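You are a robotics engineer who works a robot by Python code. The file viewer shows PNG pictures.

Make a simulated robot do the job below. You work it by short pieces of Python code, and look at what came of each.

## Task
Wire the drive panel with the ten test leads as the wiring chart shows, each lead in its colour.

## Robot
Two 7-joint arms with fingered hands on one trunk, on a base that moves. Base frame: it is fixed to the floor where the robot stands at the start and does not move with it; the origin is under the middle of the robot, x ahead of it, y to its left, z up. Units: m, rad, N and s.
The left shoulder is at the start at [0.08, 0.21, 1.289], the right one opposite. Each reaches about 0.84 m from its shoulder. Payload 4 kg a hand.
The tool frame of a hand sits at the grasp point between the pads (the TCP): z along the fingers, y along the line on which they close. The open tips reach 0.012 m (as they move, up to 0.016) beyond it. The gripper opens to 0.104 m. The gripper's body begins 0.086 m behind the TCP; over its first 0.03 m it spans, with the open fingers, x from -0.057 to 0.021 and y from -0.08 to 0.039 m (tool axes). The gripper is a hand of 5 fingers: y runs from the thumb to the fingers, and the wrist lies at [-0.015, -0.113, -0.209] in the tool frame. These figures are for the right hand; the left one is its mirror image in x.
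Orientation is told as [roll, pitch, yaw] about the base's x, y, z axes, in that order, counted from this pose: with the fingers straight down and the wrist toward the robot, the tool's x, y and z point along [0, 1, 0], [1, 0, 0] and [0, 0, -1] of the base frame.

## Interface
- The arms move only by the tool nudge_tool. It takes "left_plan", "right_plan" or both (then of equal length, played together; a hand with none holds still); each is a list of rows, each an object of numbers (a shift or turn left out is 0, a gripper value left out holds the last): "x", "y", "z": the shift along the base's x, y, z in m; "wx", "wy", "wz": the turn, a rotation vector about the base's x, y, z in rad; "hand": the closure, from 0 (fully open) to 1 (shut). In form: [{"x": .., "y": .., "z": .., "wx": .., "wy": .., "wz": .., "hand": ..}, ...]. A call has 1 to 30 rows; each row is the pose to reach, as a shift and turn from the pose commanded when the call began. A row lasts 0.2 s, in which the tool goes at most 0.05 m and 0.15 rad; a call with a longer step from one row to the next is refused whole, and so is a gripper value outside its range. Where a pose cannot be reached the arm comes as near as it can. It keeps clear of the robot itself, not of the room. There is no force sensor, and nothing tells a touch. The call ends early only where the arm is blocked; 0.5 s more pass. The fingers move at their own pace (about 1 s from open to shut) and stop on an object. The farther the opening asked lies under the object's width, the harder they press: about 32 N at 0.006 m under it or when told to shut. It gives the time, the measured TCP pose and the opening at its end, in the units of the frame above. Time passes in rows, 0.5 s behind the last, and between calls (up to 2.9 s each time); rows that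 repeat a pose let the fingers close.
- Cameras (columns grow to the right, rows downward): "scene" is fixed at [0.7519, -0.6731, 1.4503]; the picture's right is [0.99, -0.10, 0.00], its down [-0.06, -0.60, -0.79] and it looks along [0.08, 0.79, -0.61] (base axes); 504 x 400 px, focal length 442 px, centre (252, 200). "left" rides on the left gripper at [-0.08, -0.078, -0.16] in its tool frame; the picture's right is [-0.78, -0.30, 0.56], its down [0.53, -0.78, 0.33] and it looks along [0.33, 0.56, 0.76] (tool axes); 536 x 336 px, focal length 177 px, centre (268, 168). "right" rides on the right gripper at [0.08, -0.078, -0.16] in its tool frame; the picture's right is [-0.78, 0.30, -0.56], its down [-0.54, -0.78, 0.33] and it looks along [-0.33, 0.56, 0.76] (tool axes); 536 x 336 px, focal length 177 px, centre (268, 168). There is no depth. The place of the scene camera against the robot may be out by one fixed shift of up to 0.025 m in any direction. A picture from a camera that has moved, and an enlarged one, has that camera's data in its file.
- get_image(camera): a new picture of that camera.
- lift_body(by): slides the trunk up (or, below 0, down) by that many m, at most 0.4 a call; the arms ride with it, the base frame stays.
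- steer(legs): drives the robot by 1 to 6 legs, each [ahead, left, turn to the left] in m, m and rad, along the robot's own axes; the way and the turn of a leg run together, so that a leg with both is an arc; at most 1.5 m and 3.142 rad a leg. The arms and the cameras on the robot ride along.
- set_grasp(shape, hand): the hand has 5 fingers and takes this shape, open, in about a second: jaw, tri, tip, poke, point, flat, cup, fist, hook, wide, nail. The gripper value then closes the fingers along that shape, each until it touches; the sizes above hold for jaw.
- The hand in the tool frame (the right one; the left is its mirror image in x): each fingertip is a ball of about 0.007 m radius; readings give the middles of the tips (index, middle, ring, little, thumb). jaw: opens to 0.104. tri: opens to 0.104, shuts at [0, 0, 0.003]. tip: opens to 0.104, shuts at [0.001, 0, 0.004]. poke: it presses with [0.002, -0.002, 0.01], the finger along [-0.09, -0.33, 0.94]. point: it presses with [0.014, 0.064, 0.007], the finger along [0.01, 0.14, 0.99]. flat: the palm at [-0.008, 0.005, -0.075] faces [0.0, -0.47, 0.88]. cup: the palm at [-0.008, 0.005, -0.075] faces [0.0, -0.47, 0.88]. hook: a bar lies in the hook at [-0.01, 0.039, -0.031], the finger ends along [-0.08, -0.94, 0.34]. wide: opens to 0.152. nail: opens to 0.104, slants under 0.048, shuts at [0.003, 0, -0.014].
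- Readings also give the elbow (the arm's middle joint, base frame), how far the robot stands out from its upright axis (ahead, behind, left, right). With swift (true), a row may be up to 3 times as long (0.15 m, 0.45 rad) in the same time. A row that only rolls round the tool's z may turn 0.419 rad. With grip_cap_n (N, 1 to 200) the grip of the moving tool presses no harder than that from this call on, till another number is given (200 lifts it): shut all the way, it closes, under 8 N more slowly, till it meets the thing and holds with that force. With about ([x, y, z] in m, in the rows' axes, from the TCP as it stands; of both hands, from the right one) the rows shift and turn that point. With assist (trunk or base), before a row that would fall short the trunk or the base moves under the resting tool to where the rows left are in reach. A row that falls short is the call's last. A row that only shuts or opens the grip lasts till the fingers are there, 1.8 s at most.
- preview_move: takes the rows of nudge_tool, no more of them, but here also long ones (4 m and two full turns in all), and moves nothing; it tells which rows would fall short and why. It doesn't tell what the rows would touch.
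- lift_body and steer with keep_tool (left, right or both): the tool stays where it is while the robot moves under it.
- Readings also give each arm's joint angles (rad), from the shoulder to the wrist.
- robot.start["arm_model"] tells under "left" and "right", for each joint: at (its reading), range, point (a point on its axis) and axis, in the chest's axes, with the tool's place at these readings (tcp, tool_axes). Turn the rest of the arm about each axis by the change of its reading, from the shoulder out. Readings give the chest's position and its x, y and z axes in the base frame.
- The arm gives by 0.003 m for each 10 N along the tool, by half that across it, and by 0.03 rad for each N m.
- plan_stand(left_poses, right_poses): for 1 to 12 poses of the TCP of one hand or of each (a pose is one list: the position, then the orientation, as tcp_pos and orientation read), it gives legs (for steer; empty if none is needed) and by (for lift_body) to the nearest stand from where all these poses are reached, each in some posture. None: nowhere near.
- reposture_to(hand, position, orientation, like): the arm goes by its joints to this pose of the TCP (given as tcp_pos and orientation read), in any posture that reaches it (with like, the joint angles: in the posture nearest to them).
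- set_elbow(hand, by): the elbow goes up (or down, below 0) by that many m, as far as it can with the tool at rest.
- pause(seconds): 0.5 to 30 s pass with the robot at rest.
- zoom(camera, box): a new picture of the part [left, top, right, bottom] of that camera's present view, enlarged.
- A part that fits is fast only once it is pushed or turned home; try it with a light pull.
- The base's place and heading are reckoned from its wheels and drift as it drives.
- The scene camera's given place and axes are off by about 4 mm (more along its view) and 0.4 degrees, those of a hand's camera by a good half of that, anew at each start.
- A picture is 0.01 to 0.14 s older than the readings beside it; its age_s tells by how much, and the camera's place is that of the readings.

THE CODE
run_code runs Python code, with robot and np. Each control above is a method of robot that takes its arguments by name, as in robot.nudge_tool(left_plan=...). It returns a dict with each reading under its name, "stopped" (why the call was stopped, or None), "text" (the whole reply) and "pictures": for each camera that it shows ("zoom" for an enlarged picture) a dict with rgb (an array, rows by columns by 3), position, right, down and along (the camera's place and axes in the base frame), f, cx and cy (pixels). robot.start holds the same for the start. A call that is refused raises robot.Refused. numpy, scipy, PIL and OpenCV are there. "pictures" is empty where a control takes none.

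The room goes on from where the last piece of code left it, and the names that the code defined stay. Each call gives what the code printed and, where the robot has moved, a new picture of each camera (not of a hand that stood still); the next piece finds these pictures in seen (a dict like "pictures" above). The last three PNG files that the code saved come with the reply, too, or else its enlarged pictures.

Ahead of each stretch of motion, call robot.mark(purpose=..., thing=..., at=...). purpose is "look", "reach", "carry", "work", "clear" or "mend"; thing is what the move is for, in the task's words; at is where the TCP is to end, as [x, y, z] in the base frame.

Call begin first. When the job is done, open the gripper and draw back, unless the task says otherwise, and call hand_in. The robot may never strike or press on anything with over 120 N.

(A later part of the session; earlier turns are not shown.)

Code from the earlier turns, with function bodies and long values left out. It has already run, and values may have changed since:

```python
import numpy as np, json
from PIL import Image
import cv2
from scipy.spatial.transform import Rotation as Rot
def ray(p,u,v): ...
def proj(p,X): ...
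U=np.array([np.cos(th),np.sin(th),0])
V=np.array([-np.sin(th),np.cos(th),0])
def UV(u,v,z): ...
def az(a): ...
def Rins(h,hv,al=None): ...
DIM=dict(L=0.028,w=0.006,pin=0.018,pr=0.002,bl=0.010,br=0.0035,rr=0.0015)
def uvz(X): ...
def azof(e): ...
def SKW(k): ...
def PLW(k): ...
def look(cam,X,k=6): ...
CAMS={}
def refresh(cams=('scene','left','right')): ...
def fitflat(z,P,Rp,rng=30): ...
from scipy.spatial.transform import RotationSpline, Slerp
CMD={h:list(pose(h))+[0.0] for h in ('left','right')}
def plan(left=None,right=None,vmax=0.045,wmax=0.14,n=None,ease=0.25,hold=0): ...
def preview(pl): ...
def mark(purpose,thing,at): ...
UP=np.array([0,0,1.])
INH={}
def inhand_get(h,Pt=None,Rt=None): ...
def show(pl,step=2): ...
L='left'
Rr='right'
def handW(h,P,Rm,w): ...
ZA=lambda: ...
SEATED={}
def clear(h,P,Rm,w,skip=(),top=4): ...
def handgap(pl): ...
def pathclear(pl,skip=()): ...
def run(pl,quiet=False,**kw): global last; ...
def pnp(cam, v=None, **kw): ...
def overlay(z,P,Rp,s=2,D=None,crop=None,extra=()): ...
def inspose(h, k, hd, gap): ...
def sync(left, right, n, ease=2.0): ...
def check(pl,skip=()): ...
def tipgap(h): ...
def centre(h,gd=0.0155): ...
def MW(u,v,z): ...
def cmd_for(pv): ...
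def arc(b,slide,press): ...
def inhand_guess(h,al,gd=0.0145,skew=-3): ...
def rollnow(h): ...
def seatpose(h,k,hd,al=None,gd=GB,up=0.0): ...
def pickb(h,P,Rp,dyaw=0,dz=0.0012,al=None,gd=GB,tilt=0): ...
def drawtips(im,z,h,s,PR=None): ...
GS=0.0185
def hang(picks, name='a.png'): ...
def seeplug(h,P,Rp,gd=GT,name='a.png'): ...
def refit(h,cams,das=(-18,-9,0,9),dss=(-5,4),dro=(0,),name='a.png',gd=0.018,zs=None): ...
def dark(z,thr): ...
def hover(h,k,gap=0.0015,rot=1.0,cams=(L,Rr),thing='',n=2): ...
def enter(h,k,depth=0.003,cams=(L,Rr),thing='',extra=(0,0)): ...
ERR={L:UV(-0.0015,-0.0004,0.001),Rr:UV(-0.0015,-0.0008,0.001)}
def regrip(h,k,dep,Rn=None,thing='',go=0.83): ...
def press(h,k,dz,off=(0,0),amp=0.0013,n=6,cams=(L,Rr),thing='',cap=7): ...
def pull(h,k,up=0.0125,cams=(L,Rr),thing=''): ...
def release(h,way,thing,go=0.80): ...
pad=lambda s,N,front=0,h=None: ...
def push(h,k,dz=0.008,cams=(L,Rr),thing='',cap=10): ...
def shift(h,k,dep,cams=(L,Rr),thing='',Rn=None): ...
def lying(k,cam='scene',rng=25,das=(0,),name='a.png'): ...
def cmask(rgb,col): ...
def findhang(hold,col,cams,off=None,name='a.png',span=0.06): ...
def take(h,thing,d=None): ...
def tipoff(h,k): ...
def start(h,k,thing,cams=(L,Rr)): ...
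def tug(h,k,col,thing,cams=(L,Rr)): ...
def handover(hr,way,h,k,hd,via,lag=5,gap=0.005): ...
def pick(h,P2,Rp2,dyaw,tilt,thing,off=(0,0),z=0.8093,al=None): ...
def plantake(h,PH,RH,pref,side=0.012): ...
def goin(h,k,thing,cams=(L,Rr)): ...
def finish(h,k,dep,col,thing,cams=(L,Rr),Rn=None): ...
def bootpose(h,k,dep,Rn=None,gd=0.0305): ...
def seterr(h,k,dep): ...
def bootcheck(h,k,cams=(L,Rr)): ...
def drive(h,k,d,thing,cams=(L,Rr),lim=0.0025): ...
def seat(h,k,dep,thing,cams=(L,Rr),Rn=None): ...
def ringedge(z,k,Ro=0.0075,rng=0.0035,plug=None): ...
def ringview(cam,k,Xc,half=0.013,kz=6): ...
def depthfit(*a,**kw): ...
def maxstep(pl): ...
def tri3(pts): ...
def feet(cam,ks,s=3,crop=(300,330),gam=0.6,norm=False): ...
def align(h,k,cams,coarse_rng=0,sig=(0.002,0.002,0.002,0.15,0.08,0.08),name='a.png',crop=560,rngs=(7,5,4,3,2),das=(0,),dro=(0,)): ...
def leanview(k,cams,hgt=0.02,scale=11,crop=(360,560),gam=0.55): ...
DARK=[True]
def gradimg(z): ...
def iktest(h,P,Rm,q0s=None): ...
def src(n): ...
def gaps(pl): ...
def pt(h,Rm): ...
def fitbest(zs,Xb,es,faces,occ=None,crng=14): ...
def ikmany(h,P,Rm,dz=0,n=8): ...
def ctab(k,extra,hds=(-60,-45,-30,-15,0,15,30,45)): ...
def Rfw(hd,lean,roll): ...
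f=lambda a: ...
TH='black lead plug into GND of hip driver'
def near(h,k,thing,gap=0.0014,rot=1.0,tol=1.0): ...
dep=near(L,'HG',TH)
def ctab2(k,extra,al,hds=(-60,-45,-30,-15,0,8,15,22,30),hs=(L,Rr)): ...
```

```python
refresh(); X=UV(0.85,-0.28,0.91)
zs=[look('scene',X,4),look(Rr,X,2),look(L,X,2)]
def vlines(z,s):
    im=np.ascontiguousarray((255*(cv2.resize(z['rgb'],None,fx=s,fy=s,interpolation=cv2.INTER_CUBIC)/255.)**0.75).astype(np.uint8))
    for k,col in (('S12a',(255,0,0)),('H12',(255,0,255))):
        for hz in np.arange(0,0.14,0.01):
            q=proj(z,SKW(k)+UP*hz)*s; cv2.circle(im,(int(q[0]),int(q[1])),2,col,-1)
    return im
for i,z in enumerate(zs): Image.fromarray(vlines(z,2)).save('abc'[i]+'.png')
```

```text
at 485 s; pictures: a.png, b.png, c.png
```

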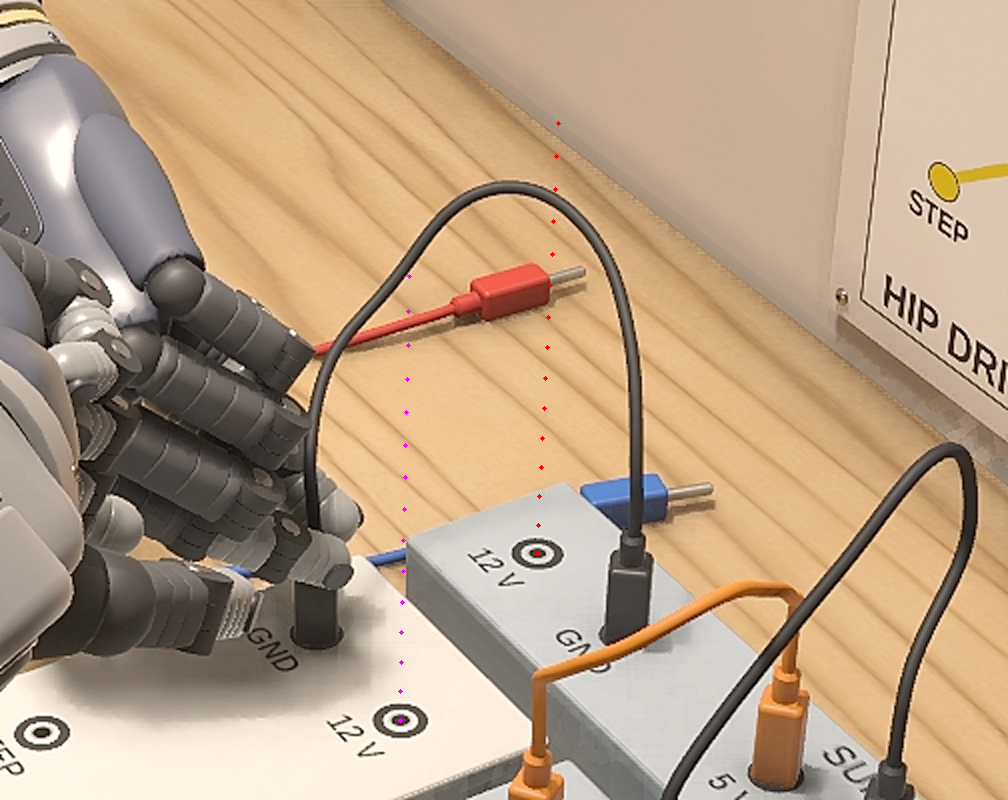

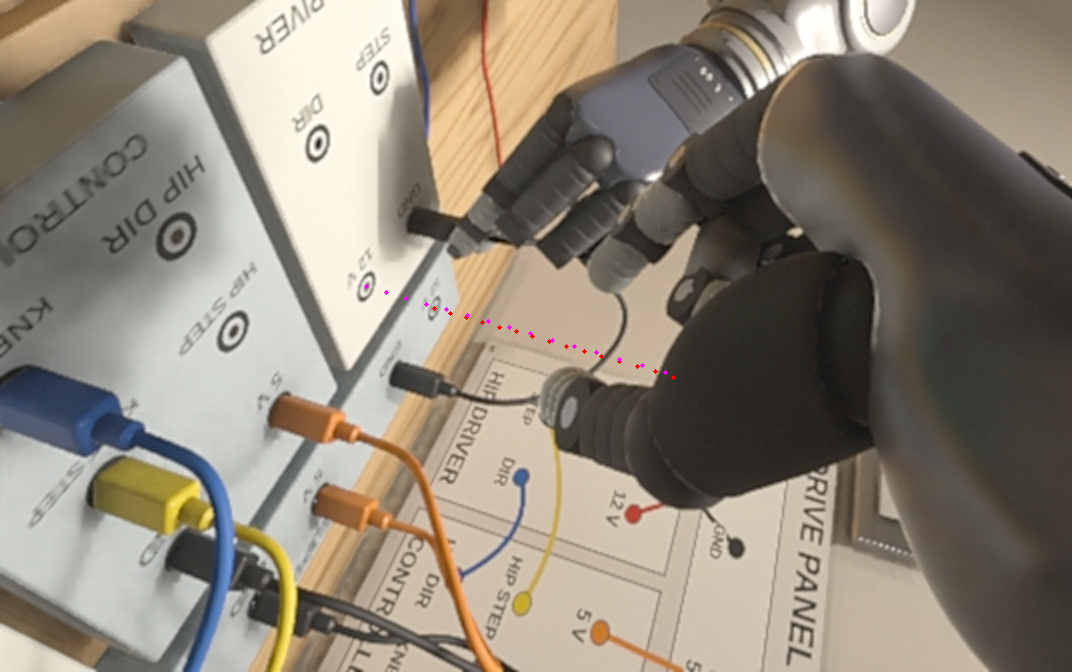

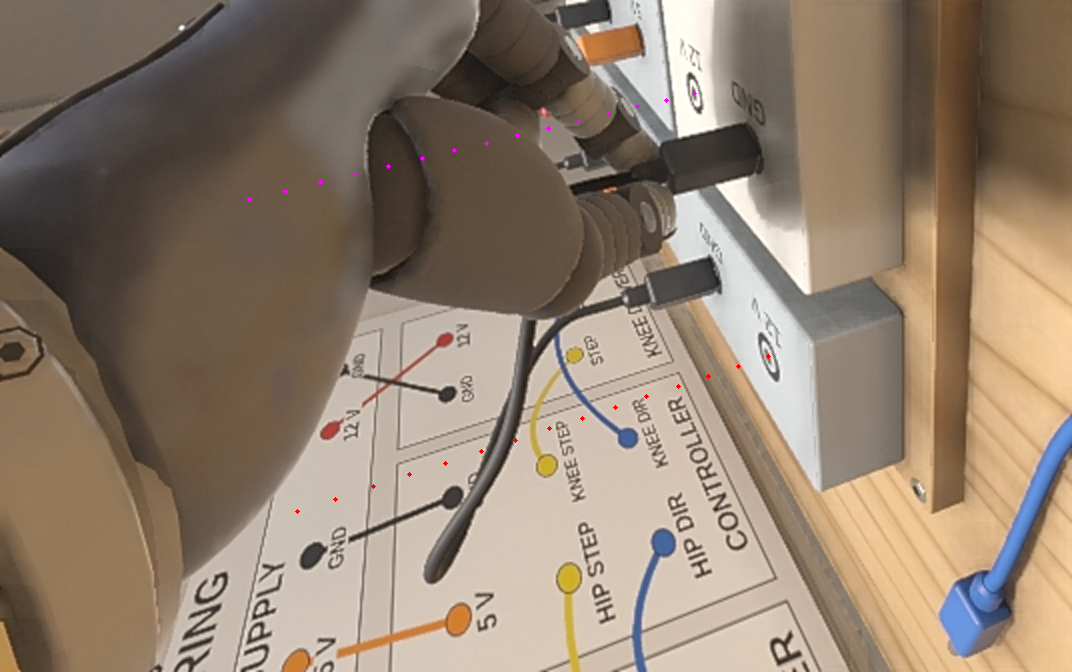

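```python
def trace(za,pa,zb,pb,s=2):
    pb=np.array(pb,float)/s; seg=np.concatenate([np.linspace(pb[i],pb[i+1],30) for i in range(len(pb)-1)]); o=[]
    for p_ in np.array(pa,float)/s:
        o_,d_=ray(za,*p_); t=np.linspace(0.6,1.1,1000); X=o_+d_*t[:,None]; X=X[(X[:,2]>0.87)&(X[:,2]<1.0)]; uv=proj(zb,X); dd=np.linalg.norm(uv[:,None]-seg[None],axis=2).min(1); o.append((X[dd.argmin()],dd.min()))
    return o
leg1=trace(zs[0],[(633,535),(637,430),(630,330),(605,250),(560,200),(510,187)],zs[2],[(625,297),(590,312),(560,335),(525,390),(495,460),(455,540),(430,578)])
leg2=trace(zs[0],[(450,205),(400,270),(345,340),(315,420)],zs[2],[(430,578),(450,530),(500,440),(520,380),(527,320),(530,240),(575,190)])
ARCH=np.array([a[0] for a in leg1+leg2]); print([(uvz(a[0]).round(3).tolist(),round(a[1],1)) for a in leg1+leg2])
for al in (26,30):
    for hd in (-60,-55,-50):
        Rn=Rins(L,az(hd),np.radians(al)); P1=SKW('S12a')+UP*0.025-Rn@np.array([-0.001,-0.002,0.009]); q,e,m=ikmany(L,P1,Rn,0,3)
        SEATED['H12']='x'; print('S12a left',al,hd,round(e,4),round(m,2),q.round(2),clear(L,P1,Rn,0.018,top=2)); del SEATED['H12']
for hd in (15,20,25):
    Rn=Rins(Rr,az(hd),np.radians(38)); P1=SKW('H12')+UP*0.025-Rn@np.array([0.001,-0.002,0.0036]); q,e,m=ikmany(Rr,P1,Rn,0,3); print('H12 right',hd,round(e,4),round(m,2),clear(Rr,P1,Rn,0.018,top=3))
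```

```text
[([0.872, -0.312, 0.878], np.float64(0.3)), ([0.877, -0.304, 0.905], np.float64(0.6)), ([0.886, -0.286, 0.924], np.float64(0.3)), ([0.89, -0.267, 0.938], np.float64(0.7)), ([0.886, -0.25, 0.946], np.float64(0.3)), ([0.876, -0.24, 0.948], np.float64(0.4)), ([0.862, -0.232, 0.942], np.float64(0.3)), ([0.844, -0.235, 0.929], np.float64(0.6)), ([0.824, -0.24, 0.915], np.float64(0.3)), ([0.804, -0.258, 0.907], np.float64(0.3))]
S12a left 26 -60 0.0 0.02 [ 0.17  0.84 -0.49  0.67  1.57 -1.57 -2.98] [(15.1, 'HG', 'index mid'), (15.1, 'HG', 'index prox')]
S12a left 26 -55 0.0 0.1 [ 0.22  0.76 -0.53  0.81  1.58 -1.49 -2.9 ] [(11.2, 'HG', 'index mid'), (11.2, 'HG', 'index prox')]
S12a left 26 -50 0.0 0.18 [ 0.27  0.7  -0.58  0.93  1.57 -1.39 -2.82] [(8.1, 'HG', 'index mid'), (8.1, 'HG', 'index prox')]
S12a left 30 -60 0.0 0.1 [ 0.18  0.87 -0.56  0.68  1.58 -1.56 -2.91] [(15.9, 'HG', 'index mid'), (15.9, 'HG', 'index prox')]
S12a left 30 -55 0.0 0.18 [ 0.23  0.8  -0.59  0.82  1.57 -1.48 -2.82] [(12.4, 'HG', 'index mid'), (12.4, 'HG', 'index prox')]
S12a left 30 -50 0.0 0.27 [ 0.28  0.73 -0.63  0.93  1.56 -1.39 -2.74] [(9.8, 'HG', 'index mid'), (9.8, 'HG', 'index prox')]
H12 right 15 0.0 0.85 [(9.1, 'HG', 'index tip'), (10.9, 'HG', 'index mid'), (17.1, 'blocks', 'thumb tip')]
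H12 right 20 0.0 0.83 [(11.0, 'HG', 'index tip'), (13.7, 'HG', 'index mid'), (17.0, 'C5', 'thumb prox')]
H12 right 25 0.0 0.8 [(13.1, 'HG', 'index tip'), (15.0, 'C5', 'thumb prox'), (16.5, 'HG', 'index mid')]
at 485 s; pictures: none, as the robot has not moved
```

```python
ARCHD=np.concatenate([np.linspace(ARCH[i],ARCH[i+1],6) for i in range(len(ARCH)-1)])
def archgap(h,seq,A=None):
    A=ARCHD if A is None else A; o=[]
    for P,Rm,g in seq:
        C,Rd,I=handW(h,P,Rm,max(0.104*(1-g),0.012)); d=np.linalg.norm(C[:,None]-A[None],axis=2).min(1)-Rd; o.append(round(1000*d.min()))
    return o
P,Rp=lying('r1f'); R1F=(P,Rp)
Pg,Rg=pickb(L,P,Rp,-3,gd=GS,tilt=-2,al=np.radians(40)); Pg[2]=0.8093
print(clear(L,Pg,Rg,0.025,top=3),archgap(L,[(Pg,Rg,0.76)]),np.round(ikmany(L,Pg,Rg,0,4)[1:],3))
seqL=release(L,[(UV(0.765,-0.23,0.92),Rfw(-32,52,-88),0.78)],'')
keep=list(CMD[L]); CMD[L]=list(seqL[-1])
wps=[(UV(0.79,-0.14,0.945),Rfw(-20,48,-45)),(UV(0.86,-0.075,0.94),Rfw(-10,44,10)),(UV(0.93,-0.08,0.895),Rfw(-6,41,60)),(Pg+UP*0.035,Rg,0.76)]
plL=plan(left=wps,vmax=0.045,wmax=0.147,ease=0.12)[L]; print(len(plL),maxstep({L:plL}))
CMD[L]=keep
pl={L:seqL+plL}; print(gaps(pl)); print(archgap(L,pl[L])); show(pl,0); pathclear(pl,('HG',))
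```

```text
r1f [ 0.9864 -0.0991  0.8057] az -3.1 moved mm [0.1 0.2] score 0.87
[(5.9, 'table', 'little mid'), (5.9, 'table', 'little prox'), (7.7, 'table', 'ring mid')] [18] [0.    0.799]
27 [(np.float64(0.017), 0.143)]
[0.081 0.081 0.079 0.08  0.082 0.083 0.089 0.101 0.115 0.13  0.145 0.161
 0.177 0.193 0.208 0.212 0.201 0.19  0.178 0.167 0.156 0.149 0.147 0.151
 0.153 0.14  0.132 0.128 0.126 0.129 0.132 0.133]
[14, 14, 16, 29, 42, 42, 44, 51, 58, 65, 73, 81, 89, 97, 106, 115, 125, 135, 143, 149, 146, 140, 133, 124, 110, 98, 92, 85, 68, 50, 40, 38]
left min margin 0.68 max err 0.0 max dq 0.49
left tightest ((24.2, 'blocks', 'thumb tip'), 0)
at 485 s; pictures: a.png
```

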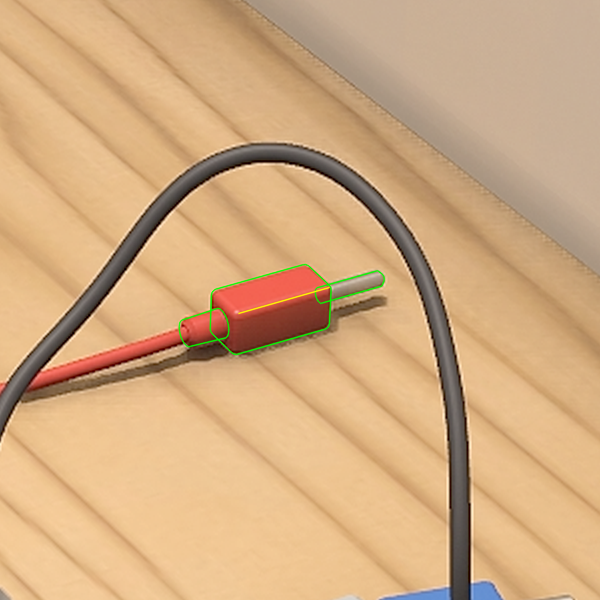

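```python
mark('clear','black lead plug in GND of hip driver',seqL[-1][0]); ok=run({L:seqL},quiet=True)
if ok:
    mark('reach','red lead',plL[-1][0]); run({L:plL})
    P,Rp=R1F; z=look(L,P,5); P2,Rp2,e,sc=fitflat(z,P,Rp,25); print(uvz(P2),azof(Rp2[:,0]),e,sc,'moved',1000*uvz(P2-P))
    Image.fromarray(drawtips(overlay(z,P2,Rp2,s=2),z,L,2)).save('a.png')
```

```text
left uvz [ 0.9649 -0.0966  0.8459] err mm [-0.4  1.2  1.6] (read [-0.3 -0.4  0.8] ) mrad [1. 2. 4.] w 0.0248 q [-0.03  0.68 -0.55  1.02 -0.52 -1.35  2.29] elb [ 0.55 -0.04  0.96]
t 493.3 chest z 1.2092 stopped None
[ 0.9862 -0.0988  0.8057] -2.743420298735588 0.2748382888271312 6.723813415353562 moved [-0.3  0.3 -0. ]
at 493 s; pictures: scene, left, a.png
```

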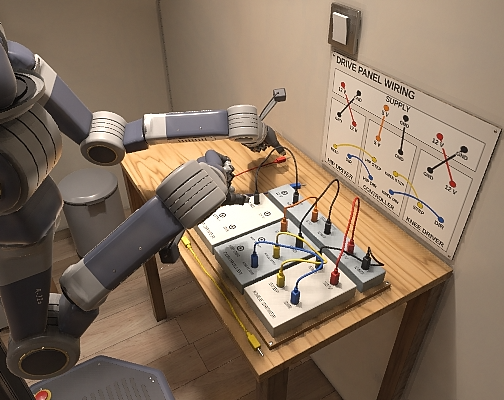

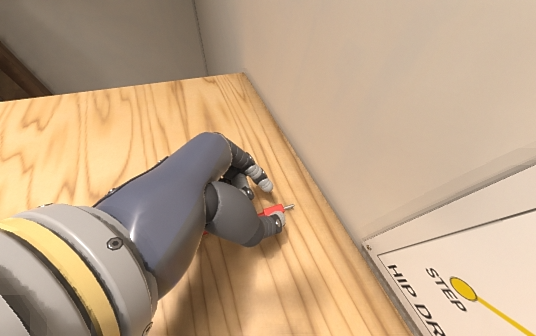

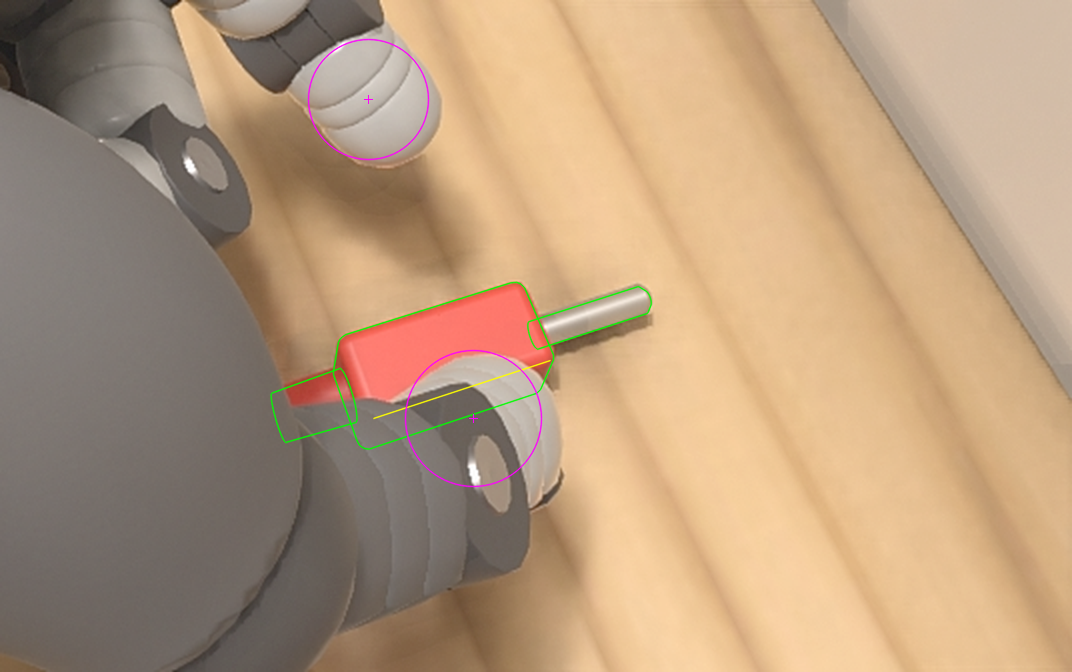

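```python
pick(L,P2,Rp2,-2,-2,'red lead',al=np.radians(40),z=0.8088)
zsn=look('scene',P2-Rp2[:,0]*0.015,6); Image.fromarray(overlay(zsn,*inhand_get(L),s=3,crop=600)).save('b.png')
```

```text
left uvz [ 0.9635 -0.0971  0.8122] err mm [-1.8  1.4  3.4] (read [-0.4  1.1  3.1] ) mrad [ 6.  1. -1.] w 0.0084 q [-0.06  0.67 -0.55  0.92 -0.55 -1.29  2.39] elb [ 0.55 -0.05  0.96]
t 495.7 chest z 1.2092 stopped None
(22.9, [-0.0013, 0.0112, 0.0043], [0.0001, -0.0116, 0.0037], 0.0084)
  scores [0.82, 0.81, 0.53]
left in hand: alpha 41.8 skew 0.7 roll -5.3 tip [-25.4  -1.2  28.8] pinch in plug [-18.6   1.6   1.8]
at 496 s; pictures: scene, left, a.png, b.png
```

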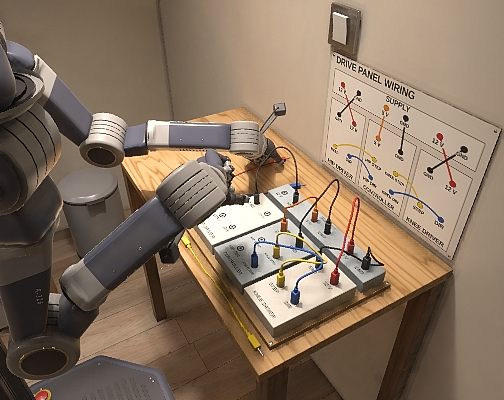

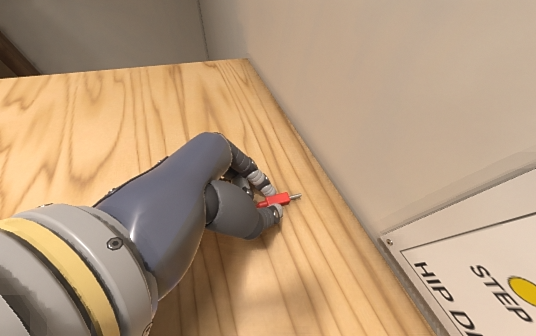

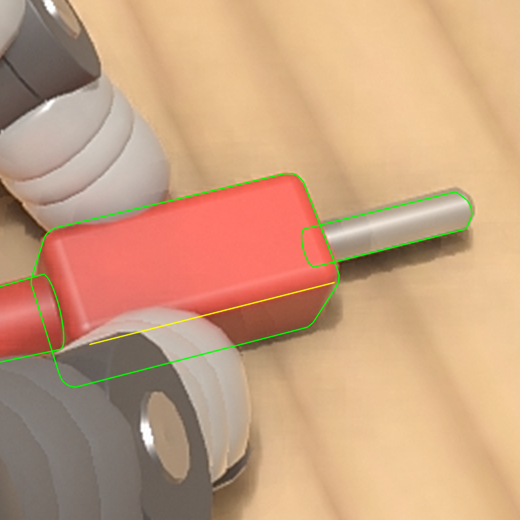

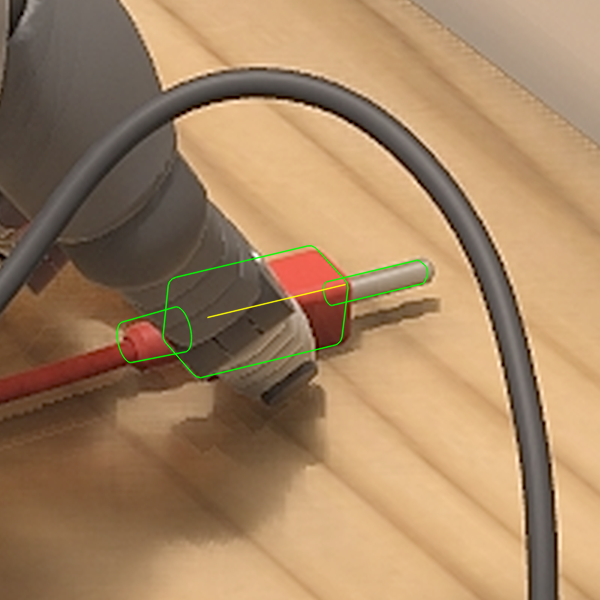

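```python
P0,R0,_=CMD[L]
wps=[(P0+UP*0.028-U*0.006-V*0.002,R0),(UV(0.899,-0.13,0.885),Rfw(-2,43,30)),(UV(0.819,-0.172,0.918),Rfw(0,48,-35)),(UV(0.759,-0.188,0.958),Rfw(2,52,-71)),(UV(0.746,-0.177,1.05),Rfw(2,53,-71)),(UV(0.765,-0.185,1.115),Rfw(0,53,-71))]
pl=plan(left=wps,vmax=0.03,wmax=0.147,ease=0.1,n=30); print(gaps(pl),maxstep(pl)); print(archgap(L,pl[L])); show(pl,0); pathclear(pl); preview(pl)
Xn=UV(0.711,-0.085,0.806); print(np.round([np.linalg.norm(a[0]-Xn) for a in pl[L]],3))
```

```text
[0.128 0.126 0.115 0.103 0.095 0.091 0.09  0.094 0.1   0.089 0.077 0.07
 0.069 0.074 0.083 0.095 0.108 0.122 0.132 0.12  0.11  0.104 0.101 0.108
 0.116 0.126 0.135 0.147 0.155 0.157] [(np.float64(0.027), 0.135)]
[15, 27, 40, 47, 54, 59, 60, 66, 70, 72, 73, 74, 75, 67, 59, 52, 46, 43, 43, 47, 54, 65, 80, 102, 125, 148, 166, 181, 190, 192]
left min margin 0.23 max err 0.0 max dq 0.45
left tightest ((8.6, 'table', 'little mid'), 0)
30 rows; every row is in reach
left fingertips at the last pose, as now bent (base frame): [[0.783, 0.136, 1.115], [0.739, 0.135, 1.151], [0.738, 0.144, 1.167], [0.737, 0.148, 1.179], [0.769, 0.154, 1.111]]
[0.254 0.252 0.246 0.24  0.235 0.23  0.225 0.219 0.214 0.209 0.204 0.199
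 0.195 0.191 0.187 0.183 0.181 0.179 0.177 0.176 0.178 0.183 0.193 0.212
 0.234 0.257 0.283 0.309 0.326 0.329]
at 496 s; pictures: scene
```

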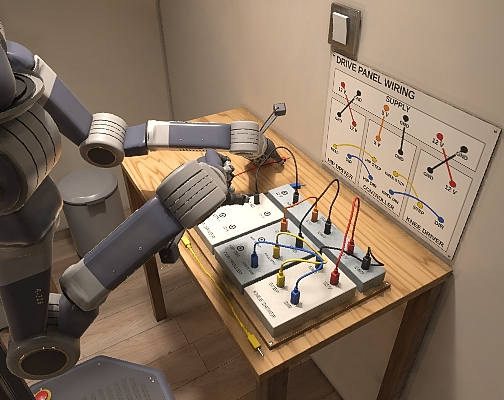

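```python
mark('carry','red lead',pl[L][-1][0]); run(pl,grip_cap_n=8); print(tipgap(L))
```

```text
left uvz [ 0.7625 -0.1861  1.1168] err mm [-2.5 -1.1  1.8] (read [-0.6 -0.2  0.3] ) mrad [-4.  4. -2.] w 0.007 q [ 0.21  0.53 -0.36  2.29  0.57 -1.51 -0.95] elb [ 0.5  -0.01  0.94]
t 502.2 chest z 1.2089 stopped None
(22.9, [-0.0013, 0.0112, 0.0043], [0.0001, -0.0116, 0.0037], 0.007)
at 504 s; pictures: scene, left
```

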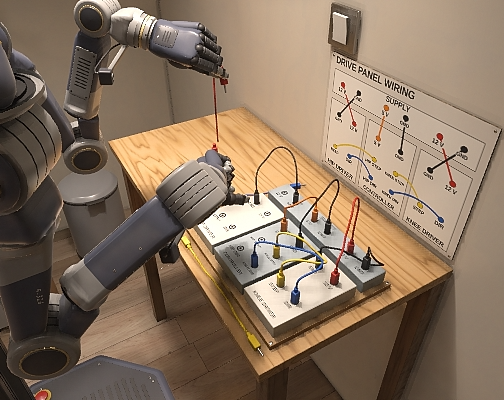

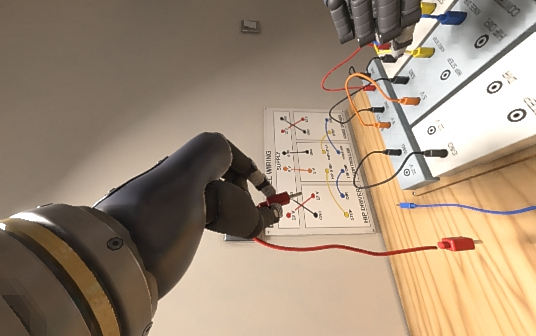

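```python
refresh(); pnp(L); pnp(Rr)
refit(L,[L,'scene'],das=(-18,-9,0,9),dss=(-5,4),name='b.png')
PH,RH=findhang(L,'red',[L,Rr],off=az(85)*0.06-UP*0.2)
```

```text
left 6 mean off mm [-0.55  0.12] score 0.96
  pnp left 6 [-0.1 -0.3  0.4  0.7 -0.8  1.2] px 0.02
right 6 mean off mm [-1.6  -0.25] score 0.96
  pnp right 6 [ 0.7 -1.   0.9 -0.4 -0.9 -0.3] px 0.02
  scores [0.74, 0.74, 0.56, 0.56, 0.52, 0.52, 0.52, 0.37]
left in hand: alpha 35.8 skew 1.3 roll -5.8 tip [-26.6   0.2  28.8] pinch in plug [-19.3   0.9   4.9]
  blob [ 0.7764 -0.1261  0.9172] 0.95
  rolls [(16, np.float64(0.72)), (17, np.float64(0.72)), (16, np.float64(0.72)), (42, np.float64(0.58)), (-20, np.float64(0.53))]
hanging plug [ 0.7772 -0.1265  0.904 ] dir [ 0.0613  0.0197 -0.9979] face az 74 miss mm [0.3 0.3]
at 507 s; pictures: b.png, a.png
```

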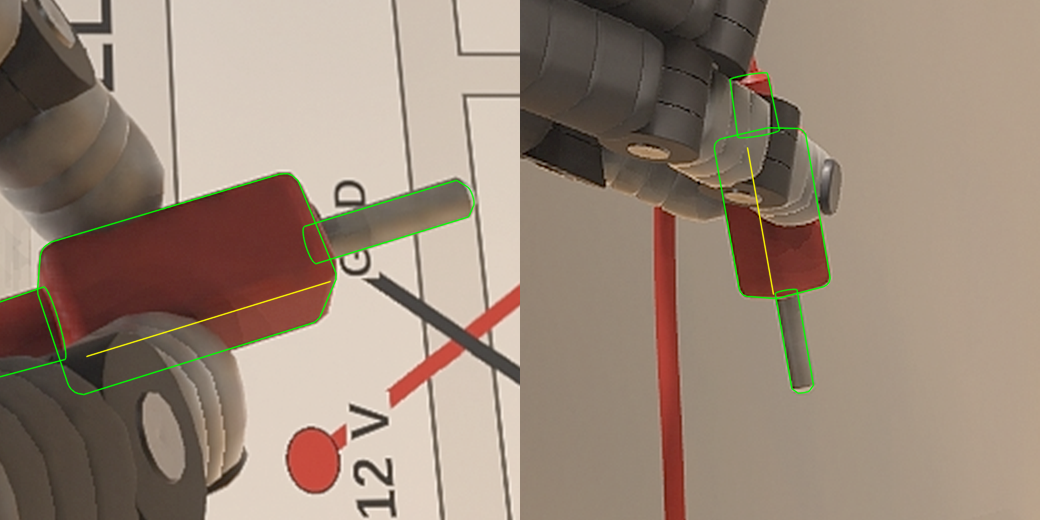

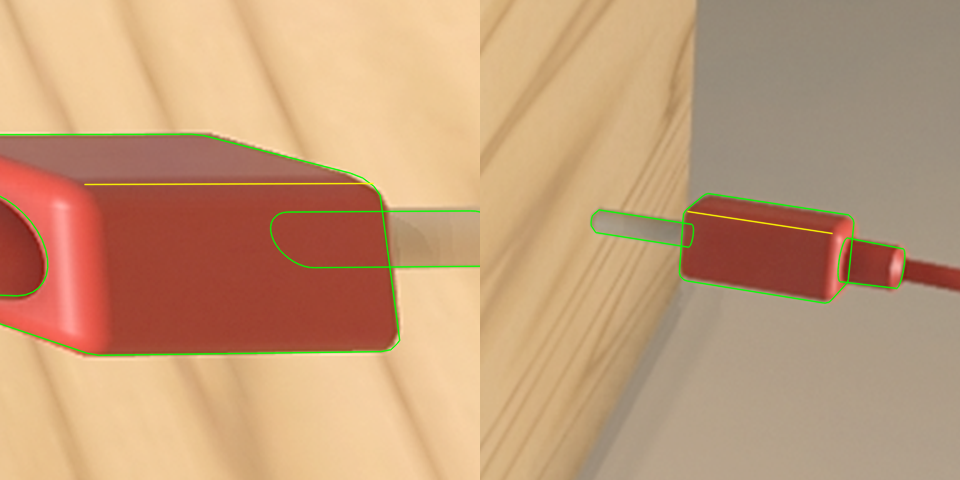

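```python
pl,Pt=plantake(Rr,PH,RH,-10,side=0.0); print(gaps(pl)); show(pl,2); print(archgap(Rr,pl[Rr]))
```

```text
take at [ 0.7742 -0.1258  0.9219] heading -16
right min margin 0.29 max err 0.0 max dq 0.3
hand gap 0.026
right tightest ((93.3, 'CKD', 'thumb tip'), 0)
tcp dist [0.236 0.195 0.173 0.184 0.207 0.202]
right max step 0.037 0.117
['every row is in reach']
[0.152 0.132 0.112 0.1   0.091 0.083 0.056 0.027 0.026 0.031 0.032]
right min margin 0.29 max err 0.0 max dq 0.3
   [ 0.7   -0.359  0.97 ] [ 0.54 -0.04 -0.38  2.26  0.88 -1.54 -1.93  0.    0.31]
   [ 0.7   -0.292  0.965] [ 0.32 -0.09 -0.53  2.26  0.56 -1.28 -1.71  0.    0.3 ]
   [ 0.702 -0.218  0.958] [ 0.1  -0.   -0.74  2.16  0.13 -1.08 -1.27  0.    0.41]
   [ 0.707 -0.145  0.945] [-0.17  0.23 -0.87  1.93 -0.28 -1.08 -0.68  0.    0.63]
   [ 0.74  -0.116  0.922] [-0.38  0.38 -0.79  1.67 -0.49 -1.1  -0.33  0.    0.89]
   [ 0.774 -0.126  0.922] [-0.35  0.4  -0.72  1.63 -0.41 -1.03 -0.41  0.    0.94]
[137, 122, 110, 105, 104, 113, 129, 144, 126, 102, 98]
at 507 s; pictures: scene
```

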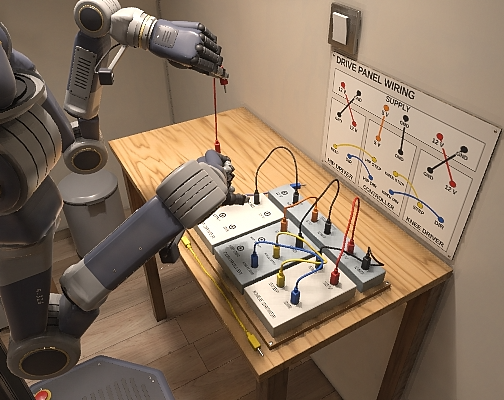

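```python
Rt=pl[Rr][-1][1]; hv=az(-16)
pl=plan(right=[(UV(0.71,-0.22,0.935),Slerp([0,1],Rot.from_matrix([CMD[Rr][1],Rt]))(0.6).as_matrix(),0.72),(Pt-hv*0.042-V*0.008,Rt,0.70),(Pt-hv*0.022,Rt,0.70),(Pt,Rt,0.70)],vmax=0.04); print(gaps(pl)); check(pl)
if handgap(pl)>0.025:
    mark('reach','red lead: hanging plug',Pt); run(pl); pnp(Rr); PH,RH=seeplug(Rr,PH,RH)
```

```text
[0.152 0.136 0.122 0.115 0.106 0.093 0.058 0.03  0.029 0.032]
right min margin 0.3 max err 0.0 max dq 0.34
hand gap 0.029
right tightest ((81.6, 'blocks', 'thumb tip'), 4)
tcp dist [0.236 0.206 0.192 0.198 0.203]
right max step 0.036 0.076
['every row is in reach']
right uvz [ 0.773  -0.1249  0.9216] err mm [-1.2  0.9 -0.3] (read [ 0.4 -0.3  1.3] ) mrad [-1. -0.  3.] w 0.0283 q [-0.13  0.52 -1.07  1.64 -0.35 -1.1  -0.25] elb [ 0.52 -0.47  0.94]
t 509.4 chest z 1.208 stopped None
right 1 mean off mm [-2.4  0.4] score 0.96
  pnp right 1 [ 0.2 -0.4  0.6 -0.4 -0.4 -0.2] px 0.0
right in hand: alpha 34.9 skew -1.8 roll 3.4 tip [26.9 -2.5 24.2] pinch in plug [-18.1   1.1  -1.3]
  rms 0.44 at [ 0.7769 -0.1279  0.9026] centre [ 2.  -0.8  2.8]
at 509 s; pictures: scene, right, a.png
```

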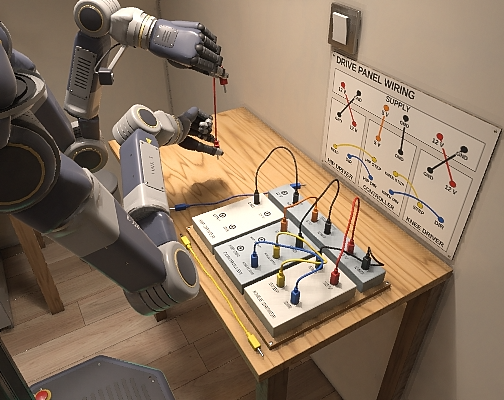

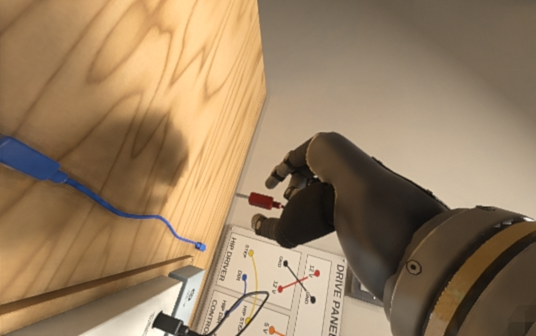

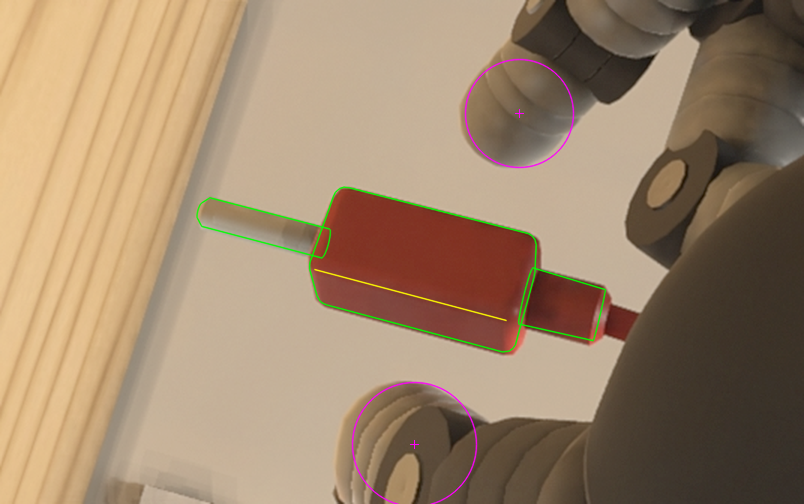

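```python
d=centre(Rr,0.0195)-az(-10)*0.0018; take(Rr,'red lead: hanging plug',d); refit(Rr,[Rr,'scene'],das=(-4,4),dss=(-4,3),name='b.png')
```

```text
right uvz [ 0.7732 -0.1263  0.9238] err mm [-1.2  0.  -0.5] (read [-1.1 -0.4 -1. ] ) mrad [-1.  0. -0.] w 0.0087 q [-0.13  0.52 -1.07  1.65 -0.35 -1.1  -0.25] elb [ 0.51 -0.47  0.95]
t 511.4 chest z 1.208 stopped None
(22.0, [0.0001, 0.0091, 0.0035], [0.0002, -0.0129, 0.0021], 0.0087)
right in hand: alpha 34.7 skew -4.0 roll 3.7 tip [30.  -3.5 22.7] pinch in plug [-19.6  -0.9   0.6]
  rms 0.48 pin dir [-0.0136 -0.0317 -0.9994] tip [ 0.7739 -0.1288  0.8861]
  scores [0.68, 0.68, 0.68, 0.68]
right in hand: alpha 36.3 skew -3.2 roll 4.6 tip [29.9 -3.5 22.4] pinch in plug [-19.3  -0.5   1.8]
at 511 s; pictures: scene, right, a.png, b.png
```

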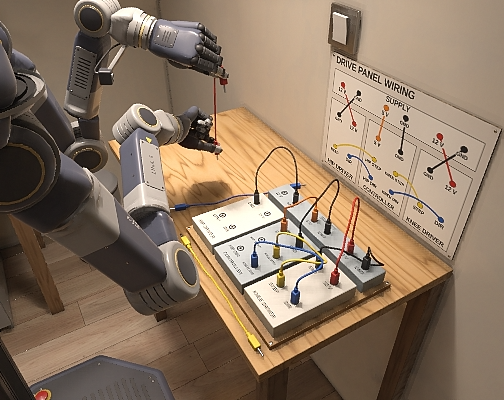

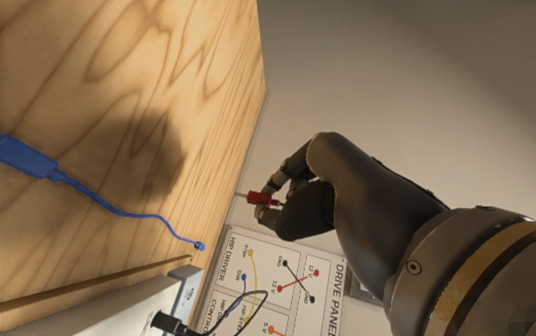

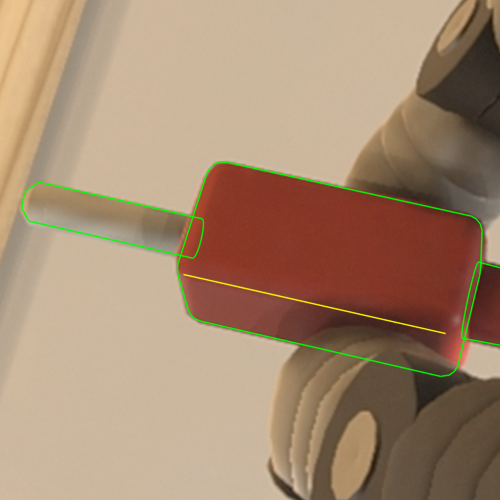

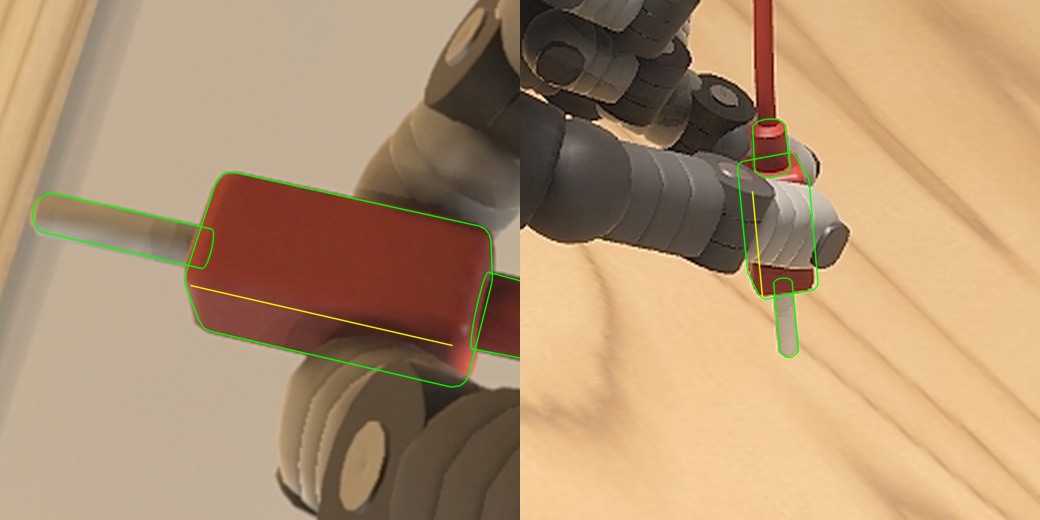

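```python
def campos(h,P,Rm): return P+Rm@np.array([0.08*(1 if h=='right' else -1),-0.078,-0.16])
def blockers(states,skip=()):
    C=[];Rd=[]
    for h,(P,Rm,w) in states.items():
        c,r,I=handW(h,P,Rm,w); m=I<19; C.append(c[m]); Rd.append(r[m])
    for k in SEATED:
        if k in skip: continue
        for zz in np.arange(0.003,0.036,0.004): C.append([SKW(k)+UP*zz]); Rd.append([0.0078 if zz<0.026 else 0.0035])
    return np.concatenate(C),np.concatenate(Rd)
def vis(cam,targets,B):
    C,Rd=B; o=[]
    for X in targets:
        d=X-cam; n=np.linalg.norm(d); d=d/n; t=np.clip((C-cam)@d,0.03,n-0.004); o.append((np.linalg.norm(C-cam-t[:,None]*d,axis=1)-Rd).min())
    return np.array(o)*1000
ERR[Rr]=UV(-0.0022,-0.0003,0.001)
Pi,Ri=inspose(Rr,'H12',22,0.005); Pi=Pi-ERR[Rr]; print(uvz(Pi),pt(Rr,Ri))
X=SKW('H12'); tg=[X,X+UP*0.008,X+UP*0.018,X+UP*0.026]
res=[]
for u in np.arange(0.76,0.95,0.02):
  for v in (-0.21,-0.19,-0.17):
    for zz in (0.93,0.96,0.99):
      for hd in (-60,-50,-40,-30,-15,0,15):
        P=UV(u,v,zz); Rm=Rfw(hd,54,-90); dist=np.linalg.norm(P-Pi)
        if dist>0.172: continue
        c=campos(L,P,Rm); vv=vis(c,tg,blockers({L:(P,Rm,0.012),Rr:(Pi-UP*0.006,Ri,0.012)}))
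        if vv[:2].min()<2: continue
        ag=archgap(L,[(P,Rm,1.0)])[0]; keep=list(CMD[Rr]); CMD[Rr]=[Pi,Ri,1]; g=handgap({L:[(P,Rm,1)]}); CMD[Rr]=keep
        if g>0.025 and ag>10: res.append((round(vv[:3].min(),1),np.round(vv).tolist(),round(u,2),v,zz,hd,round(dist,3),g,ag,round(azof(c-X))))
res.sort(key=lambda a:-a[0])
for r in res[:25]: print(r)
print('scene',vis(CAMS['scene']['position'],tg,blockers({Rr:(Pi-UP*0.006,Ri,0.012)})), 'own',vis(campos(Rr,Pi,Ri),tg,blockers({Rr:(Pi,Ri,0.012)})))
```

```text
[ 0.8006 -0.31    0.8836] (112, 54)
(np.float64(7.8), [21.0, 15.0, 8.0, 2.0], np.float64(0.76), -0.21, 0.93, 15, np.float64(0.117), 0.031, 48, 150)
(np.float64(7.4), [21.0, 15.0, 7.0, 1.0], np.float64(0.76), -0.19, 0.93, 15, np.float64(0.135), 0.049, 58, 147)
(np.float64(6.9), [21.0, 14.0, 7.0, 1.0], np.float64(0.76), -0.17, 0.93, 15, np.float64(0.153), 0.067, 70, 143)
(np.float64(6.3), [19.0, 14.0, 6.0, 1.0], np.float64(0.78), -0.21, 0.93, 15, np.float64(0.112), 0.028, 34, 148)
(np.float64(6.2), [19.0, 13.0, 6.0, 0.0], np.float64(0.78), -0.19, 0.93, 15, np.float64(0.13), 0.046, 44, 144)
(np.float64(5.8), [20.0, 14.0, 6.0, 0.0], np.float64(0.76), -0.21, 0.93, 0, np.float64(0.117), 0.035, 50, 140)
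(np.float64(5.6), [20.0, 14.0, 6.0, -0.0], np.float64(0.76), -0.19, 0.93, 0, np.float64(0.135), 0.053, 63, 137)
(np.float64(5.6), [20.0, 14.0, 6.0, -1.0], np.float64(0.76), -0.17, 0.93, 0, np.float64(0.153), 0.071, 76, 135)
(np.float64(5.6), [19.0, 13.0, 6.0, 0.0], np.float64(0.78), -0.17, 0.93, 15, np.float64(0.149), 0.064, 56, 141)
(np.float64(5.3), [18.0, 14.0, 5.0, -1.0], np.float64(0.76), -0.17, 0.93, -15, np.float64(0.153), 0.076, 79, 126)
(np.float64(5.2), [19.0, 14.0, 5.0, -2.0], np.float64(0.76), -0.19, 0.93, -15, np.float64(0.135), 0.058, 66, 128)
(np.float64(5.1), [7.0, 7.0, 5.0, -0.0], np.float64(0.92), -0.21, 0.93, -60, np.float64(0.163), 0.11, 21, 71)
(np.float64(5.0), [12.0, 12.0, 5.0, -2.0], np.float64(0.76), -0.17, 0.93, -30, np.float64(0.153), 0.083, 82, 117)
(np.float64(4.8), [10.0, 10.0, 5.0, -2.0], np.float64(0.78), -0.17, 0.93, -30, np.float64(0.149), 0.079, 68, 114)
(np.float64(4.8), [20.0, 13.0, 5.0, -2.0], np.float64(0.78), -0.17, 0.93, 0, np.float64(0.149), 0.068, 62, 132)
(np.float64(4.7), [19.0, 13.0, 5.0, -2.0], np.float64(0.76), -0.21, 0.93, -15, np.float64(0.117), 0.041, 53, 130)
(np.float64(4.7), [8.0, 8.0, 5.0, -2.0], np.float64(0.76), -0.17, 0.93, -40, np.float64(0.153), 0.086, 84, 112)
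(np.float64(4.7), [16.0, 13.0, 5.0, -2.0], np.float64(0.78), -0.17, 0.93, -15, np.float64(0.149), 0.072, 66, 123)
(np.float64(4.7), [18.0, 12.0, 5.0, -1.0], np.float64(0.8), -0.19, 0.93, 15, np.float64(0.129), 0.043, 30, 141)
(np.float64(4.6), [9.0, 9.0, 5.0, -2.0], np.float64(0.76), -0.19, 0.93, -40, np.float64(0.135), 0.067, 71, 113)
(np.float64(4.6), [13.0, 13.0, 5.0, -2.0], np.float64(0.76), -0.19, 0.93, -30, np.float64(0.135), 0.064, 69, 119)
(np.float64(4.6), [18.0, 12.0, 5.0, -1.0], np.float64(0.78), -0.21, 0.93, 0, np.float64(0.112), 0.031, 36, 137)
(np.float64(4.6), [19.0, 13.0, 5.0, -2.0], np.float64(0.78), -0.19, 0.93, 0, np.float64(0.13), 0.049, 49, 134)
(np.float64(4.5), [17.0, 13.0, 5.0, -2.0], np.float64(0.78), -0.19, 0.93, -15, np.float64(0.13), 0.053, 51, 125)
(np.float64(4.4), [11.0, 11.0, 4.0, -3.0], np.float64(0.78), -0.19, 0.93, -30, np.float64(0.13), 0.06, 54, 116)
scene [-26.39820518 -31.12760309 -34.50591869 -31.04652099] own [17.20317992 18.70997195 15.07594562  9.33106762]
at 511 s; pictures: none, as the robot has not moved
```

```python
Rm=Slerp([0,1],Rot.from_matrix([CMD[Rr][1],Ri]))([0.35,0.75,1.0]).as_matrix()
right=[(UV(0.808,-0.165,0.94),Rm[0]),(UV(0.797,-0.245,0.972),Rm[1]),(UV(0.792,-0.309,0.94),Rm[2]),(Pi,Ri)]
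left=[(UV(0.755,-0.145,1.11),Rfw(-3,53,-80)),(UV(0.757,-0.115,1.075),Rfw(-10,54,-88)),(UV(0.772,-0.16,0.985),Rfw(-20,54,-90)),(UV(0.78,-0.185,0.93),Rfw(-25,54,-90))]
pl=sync(left,right,16); print(gaps(pl)); check(pl); print(archgap(Rr,pl[Rr]),archgap(L,pl[L]))
HGleg=np.linspace(SKW('HG')+UP*0.035,ARCH[-1],6); ARCHD=np.concatenate([ARCHD,HGleg])
print('pin to arch',[round(1000*min(np.linalg.norm(ARCHD-(P+Rm_@(INH[Rr][0]+INH[Rr][1][:,0]*s_)),axis=1).min() for s_ in (0.016,0.008,0,-0.012))) for P,Rm_,g in pl[Rr]])
```

```text
[0.036 0.066 0.06  0.057 0.052 0.048 0.056 0.073 0.088 0.094 0.092 0.086
 0.077 0.069 0.064 0.062]
left min margin 0.29 max err 0.0 max dq 0.11
right min margin 0.68 max err 0.0 max dq 0.2
hand gap 0.036
left tightest ((77.3, 'HG', 'index tip'), 15)
right tightest ((16.5, 'HG', 'index tip'), 15)
tcp dist [0.198 0.186 0.174 0.166 0.174 0.169 0.151 0.136]
left max step 0.027 0.062
right max step 0.026 0.071
['every row is in reach']
[101, 89, 72, 59, 48, 40, 43, 51, 53, 50, 48, 45, 38, 31, 31, 32] [193, 196, 200, 202, 203, 201, 197, 190, 177, 157, 134, 110, 90, 71, 59, 57]
pin to arch [120, 108, 94, 79, 63, 44, 32, 29, 28, 33, 44, 49, 47, 44, 44, 44]
at 511 s; pictures: scene
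```

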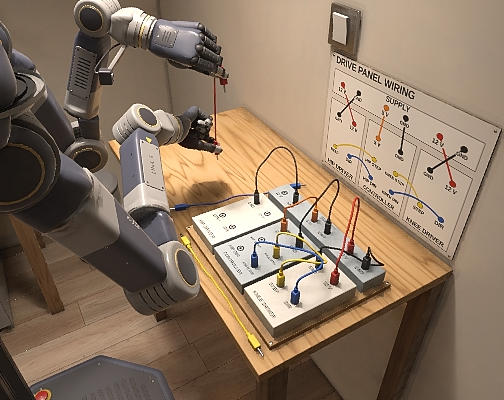

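```python
TH='red lead plug into 12 V of hip driver'
mark('carry',TH,Pi); run(pl); pnp(L); pnp(Rr); align(Rr,'H12',[Rr,L],coarse_rng=25,das=(-7,0,7)); print(tipgap(Rr),tipgap(L))
```

```text
left uvz [ 0.7785 -0.1846  0.9313] err mm [-1.5  0.4  1.3] (read [-0.2  1.  -0.1] ) mrad [-5. -1. -2.] w 0.007 q [ 0.42  0.26 -0.36  1.8   1.08 -1.5  -2.15] elb [ 0.42 -0.02  0.92]
right uvz [ 0.7957 -0.3091  0.8826] err mm [-4.9  0.9 -1. ] (read [-1.3  0.2  0.9] ) mrad [-1.  3.  1.] w 0.0088 q [ 1.07  0.58 -1.45  1.66  1.42 -0.91 -2.07] elb [ 0.43 -0.62  0.96]
t 515.2 chest z 1.2091 stopped None
left 6 mean off mm [ 1.95 -0.58] score 0.94
  pnp left 6 [-0.7 -0.7 -0.4  1.8  1.  -0.7] px 0.04
right 6 mean off mm [-2.75 -2.9 ] score 0.87
  pnp right 4 [ 2.  -0.6  1.4  0.3 -1.1 -0.9] px 0.02
  rings [('right', 0.82, 0.14), ('left', 0.86, 0.08)]
right in hand: alpha 36.9 skew -5.3 roll 4.8 tip [29.6 -5.  22.6] pinch in plug [-19.2  -0.4   1.8]
  score [0.63 0.62] tip-socket mm [-0.4 -1.4  4.6] tilt deg [ 1.2 -1.6]
(22.0, [0.0001, 0.0091, 0.0035], [0.0002, -0.0129, 0.0021], 0.0088) (22.9, [-0.0013, 0.0112, 0.0043], [0.0001, -0.0116, 0.0037], 0.007)
at 515 s; pictures: scene, right, left, a.png
```

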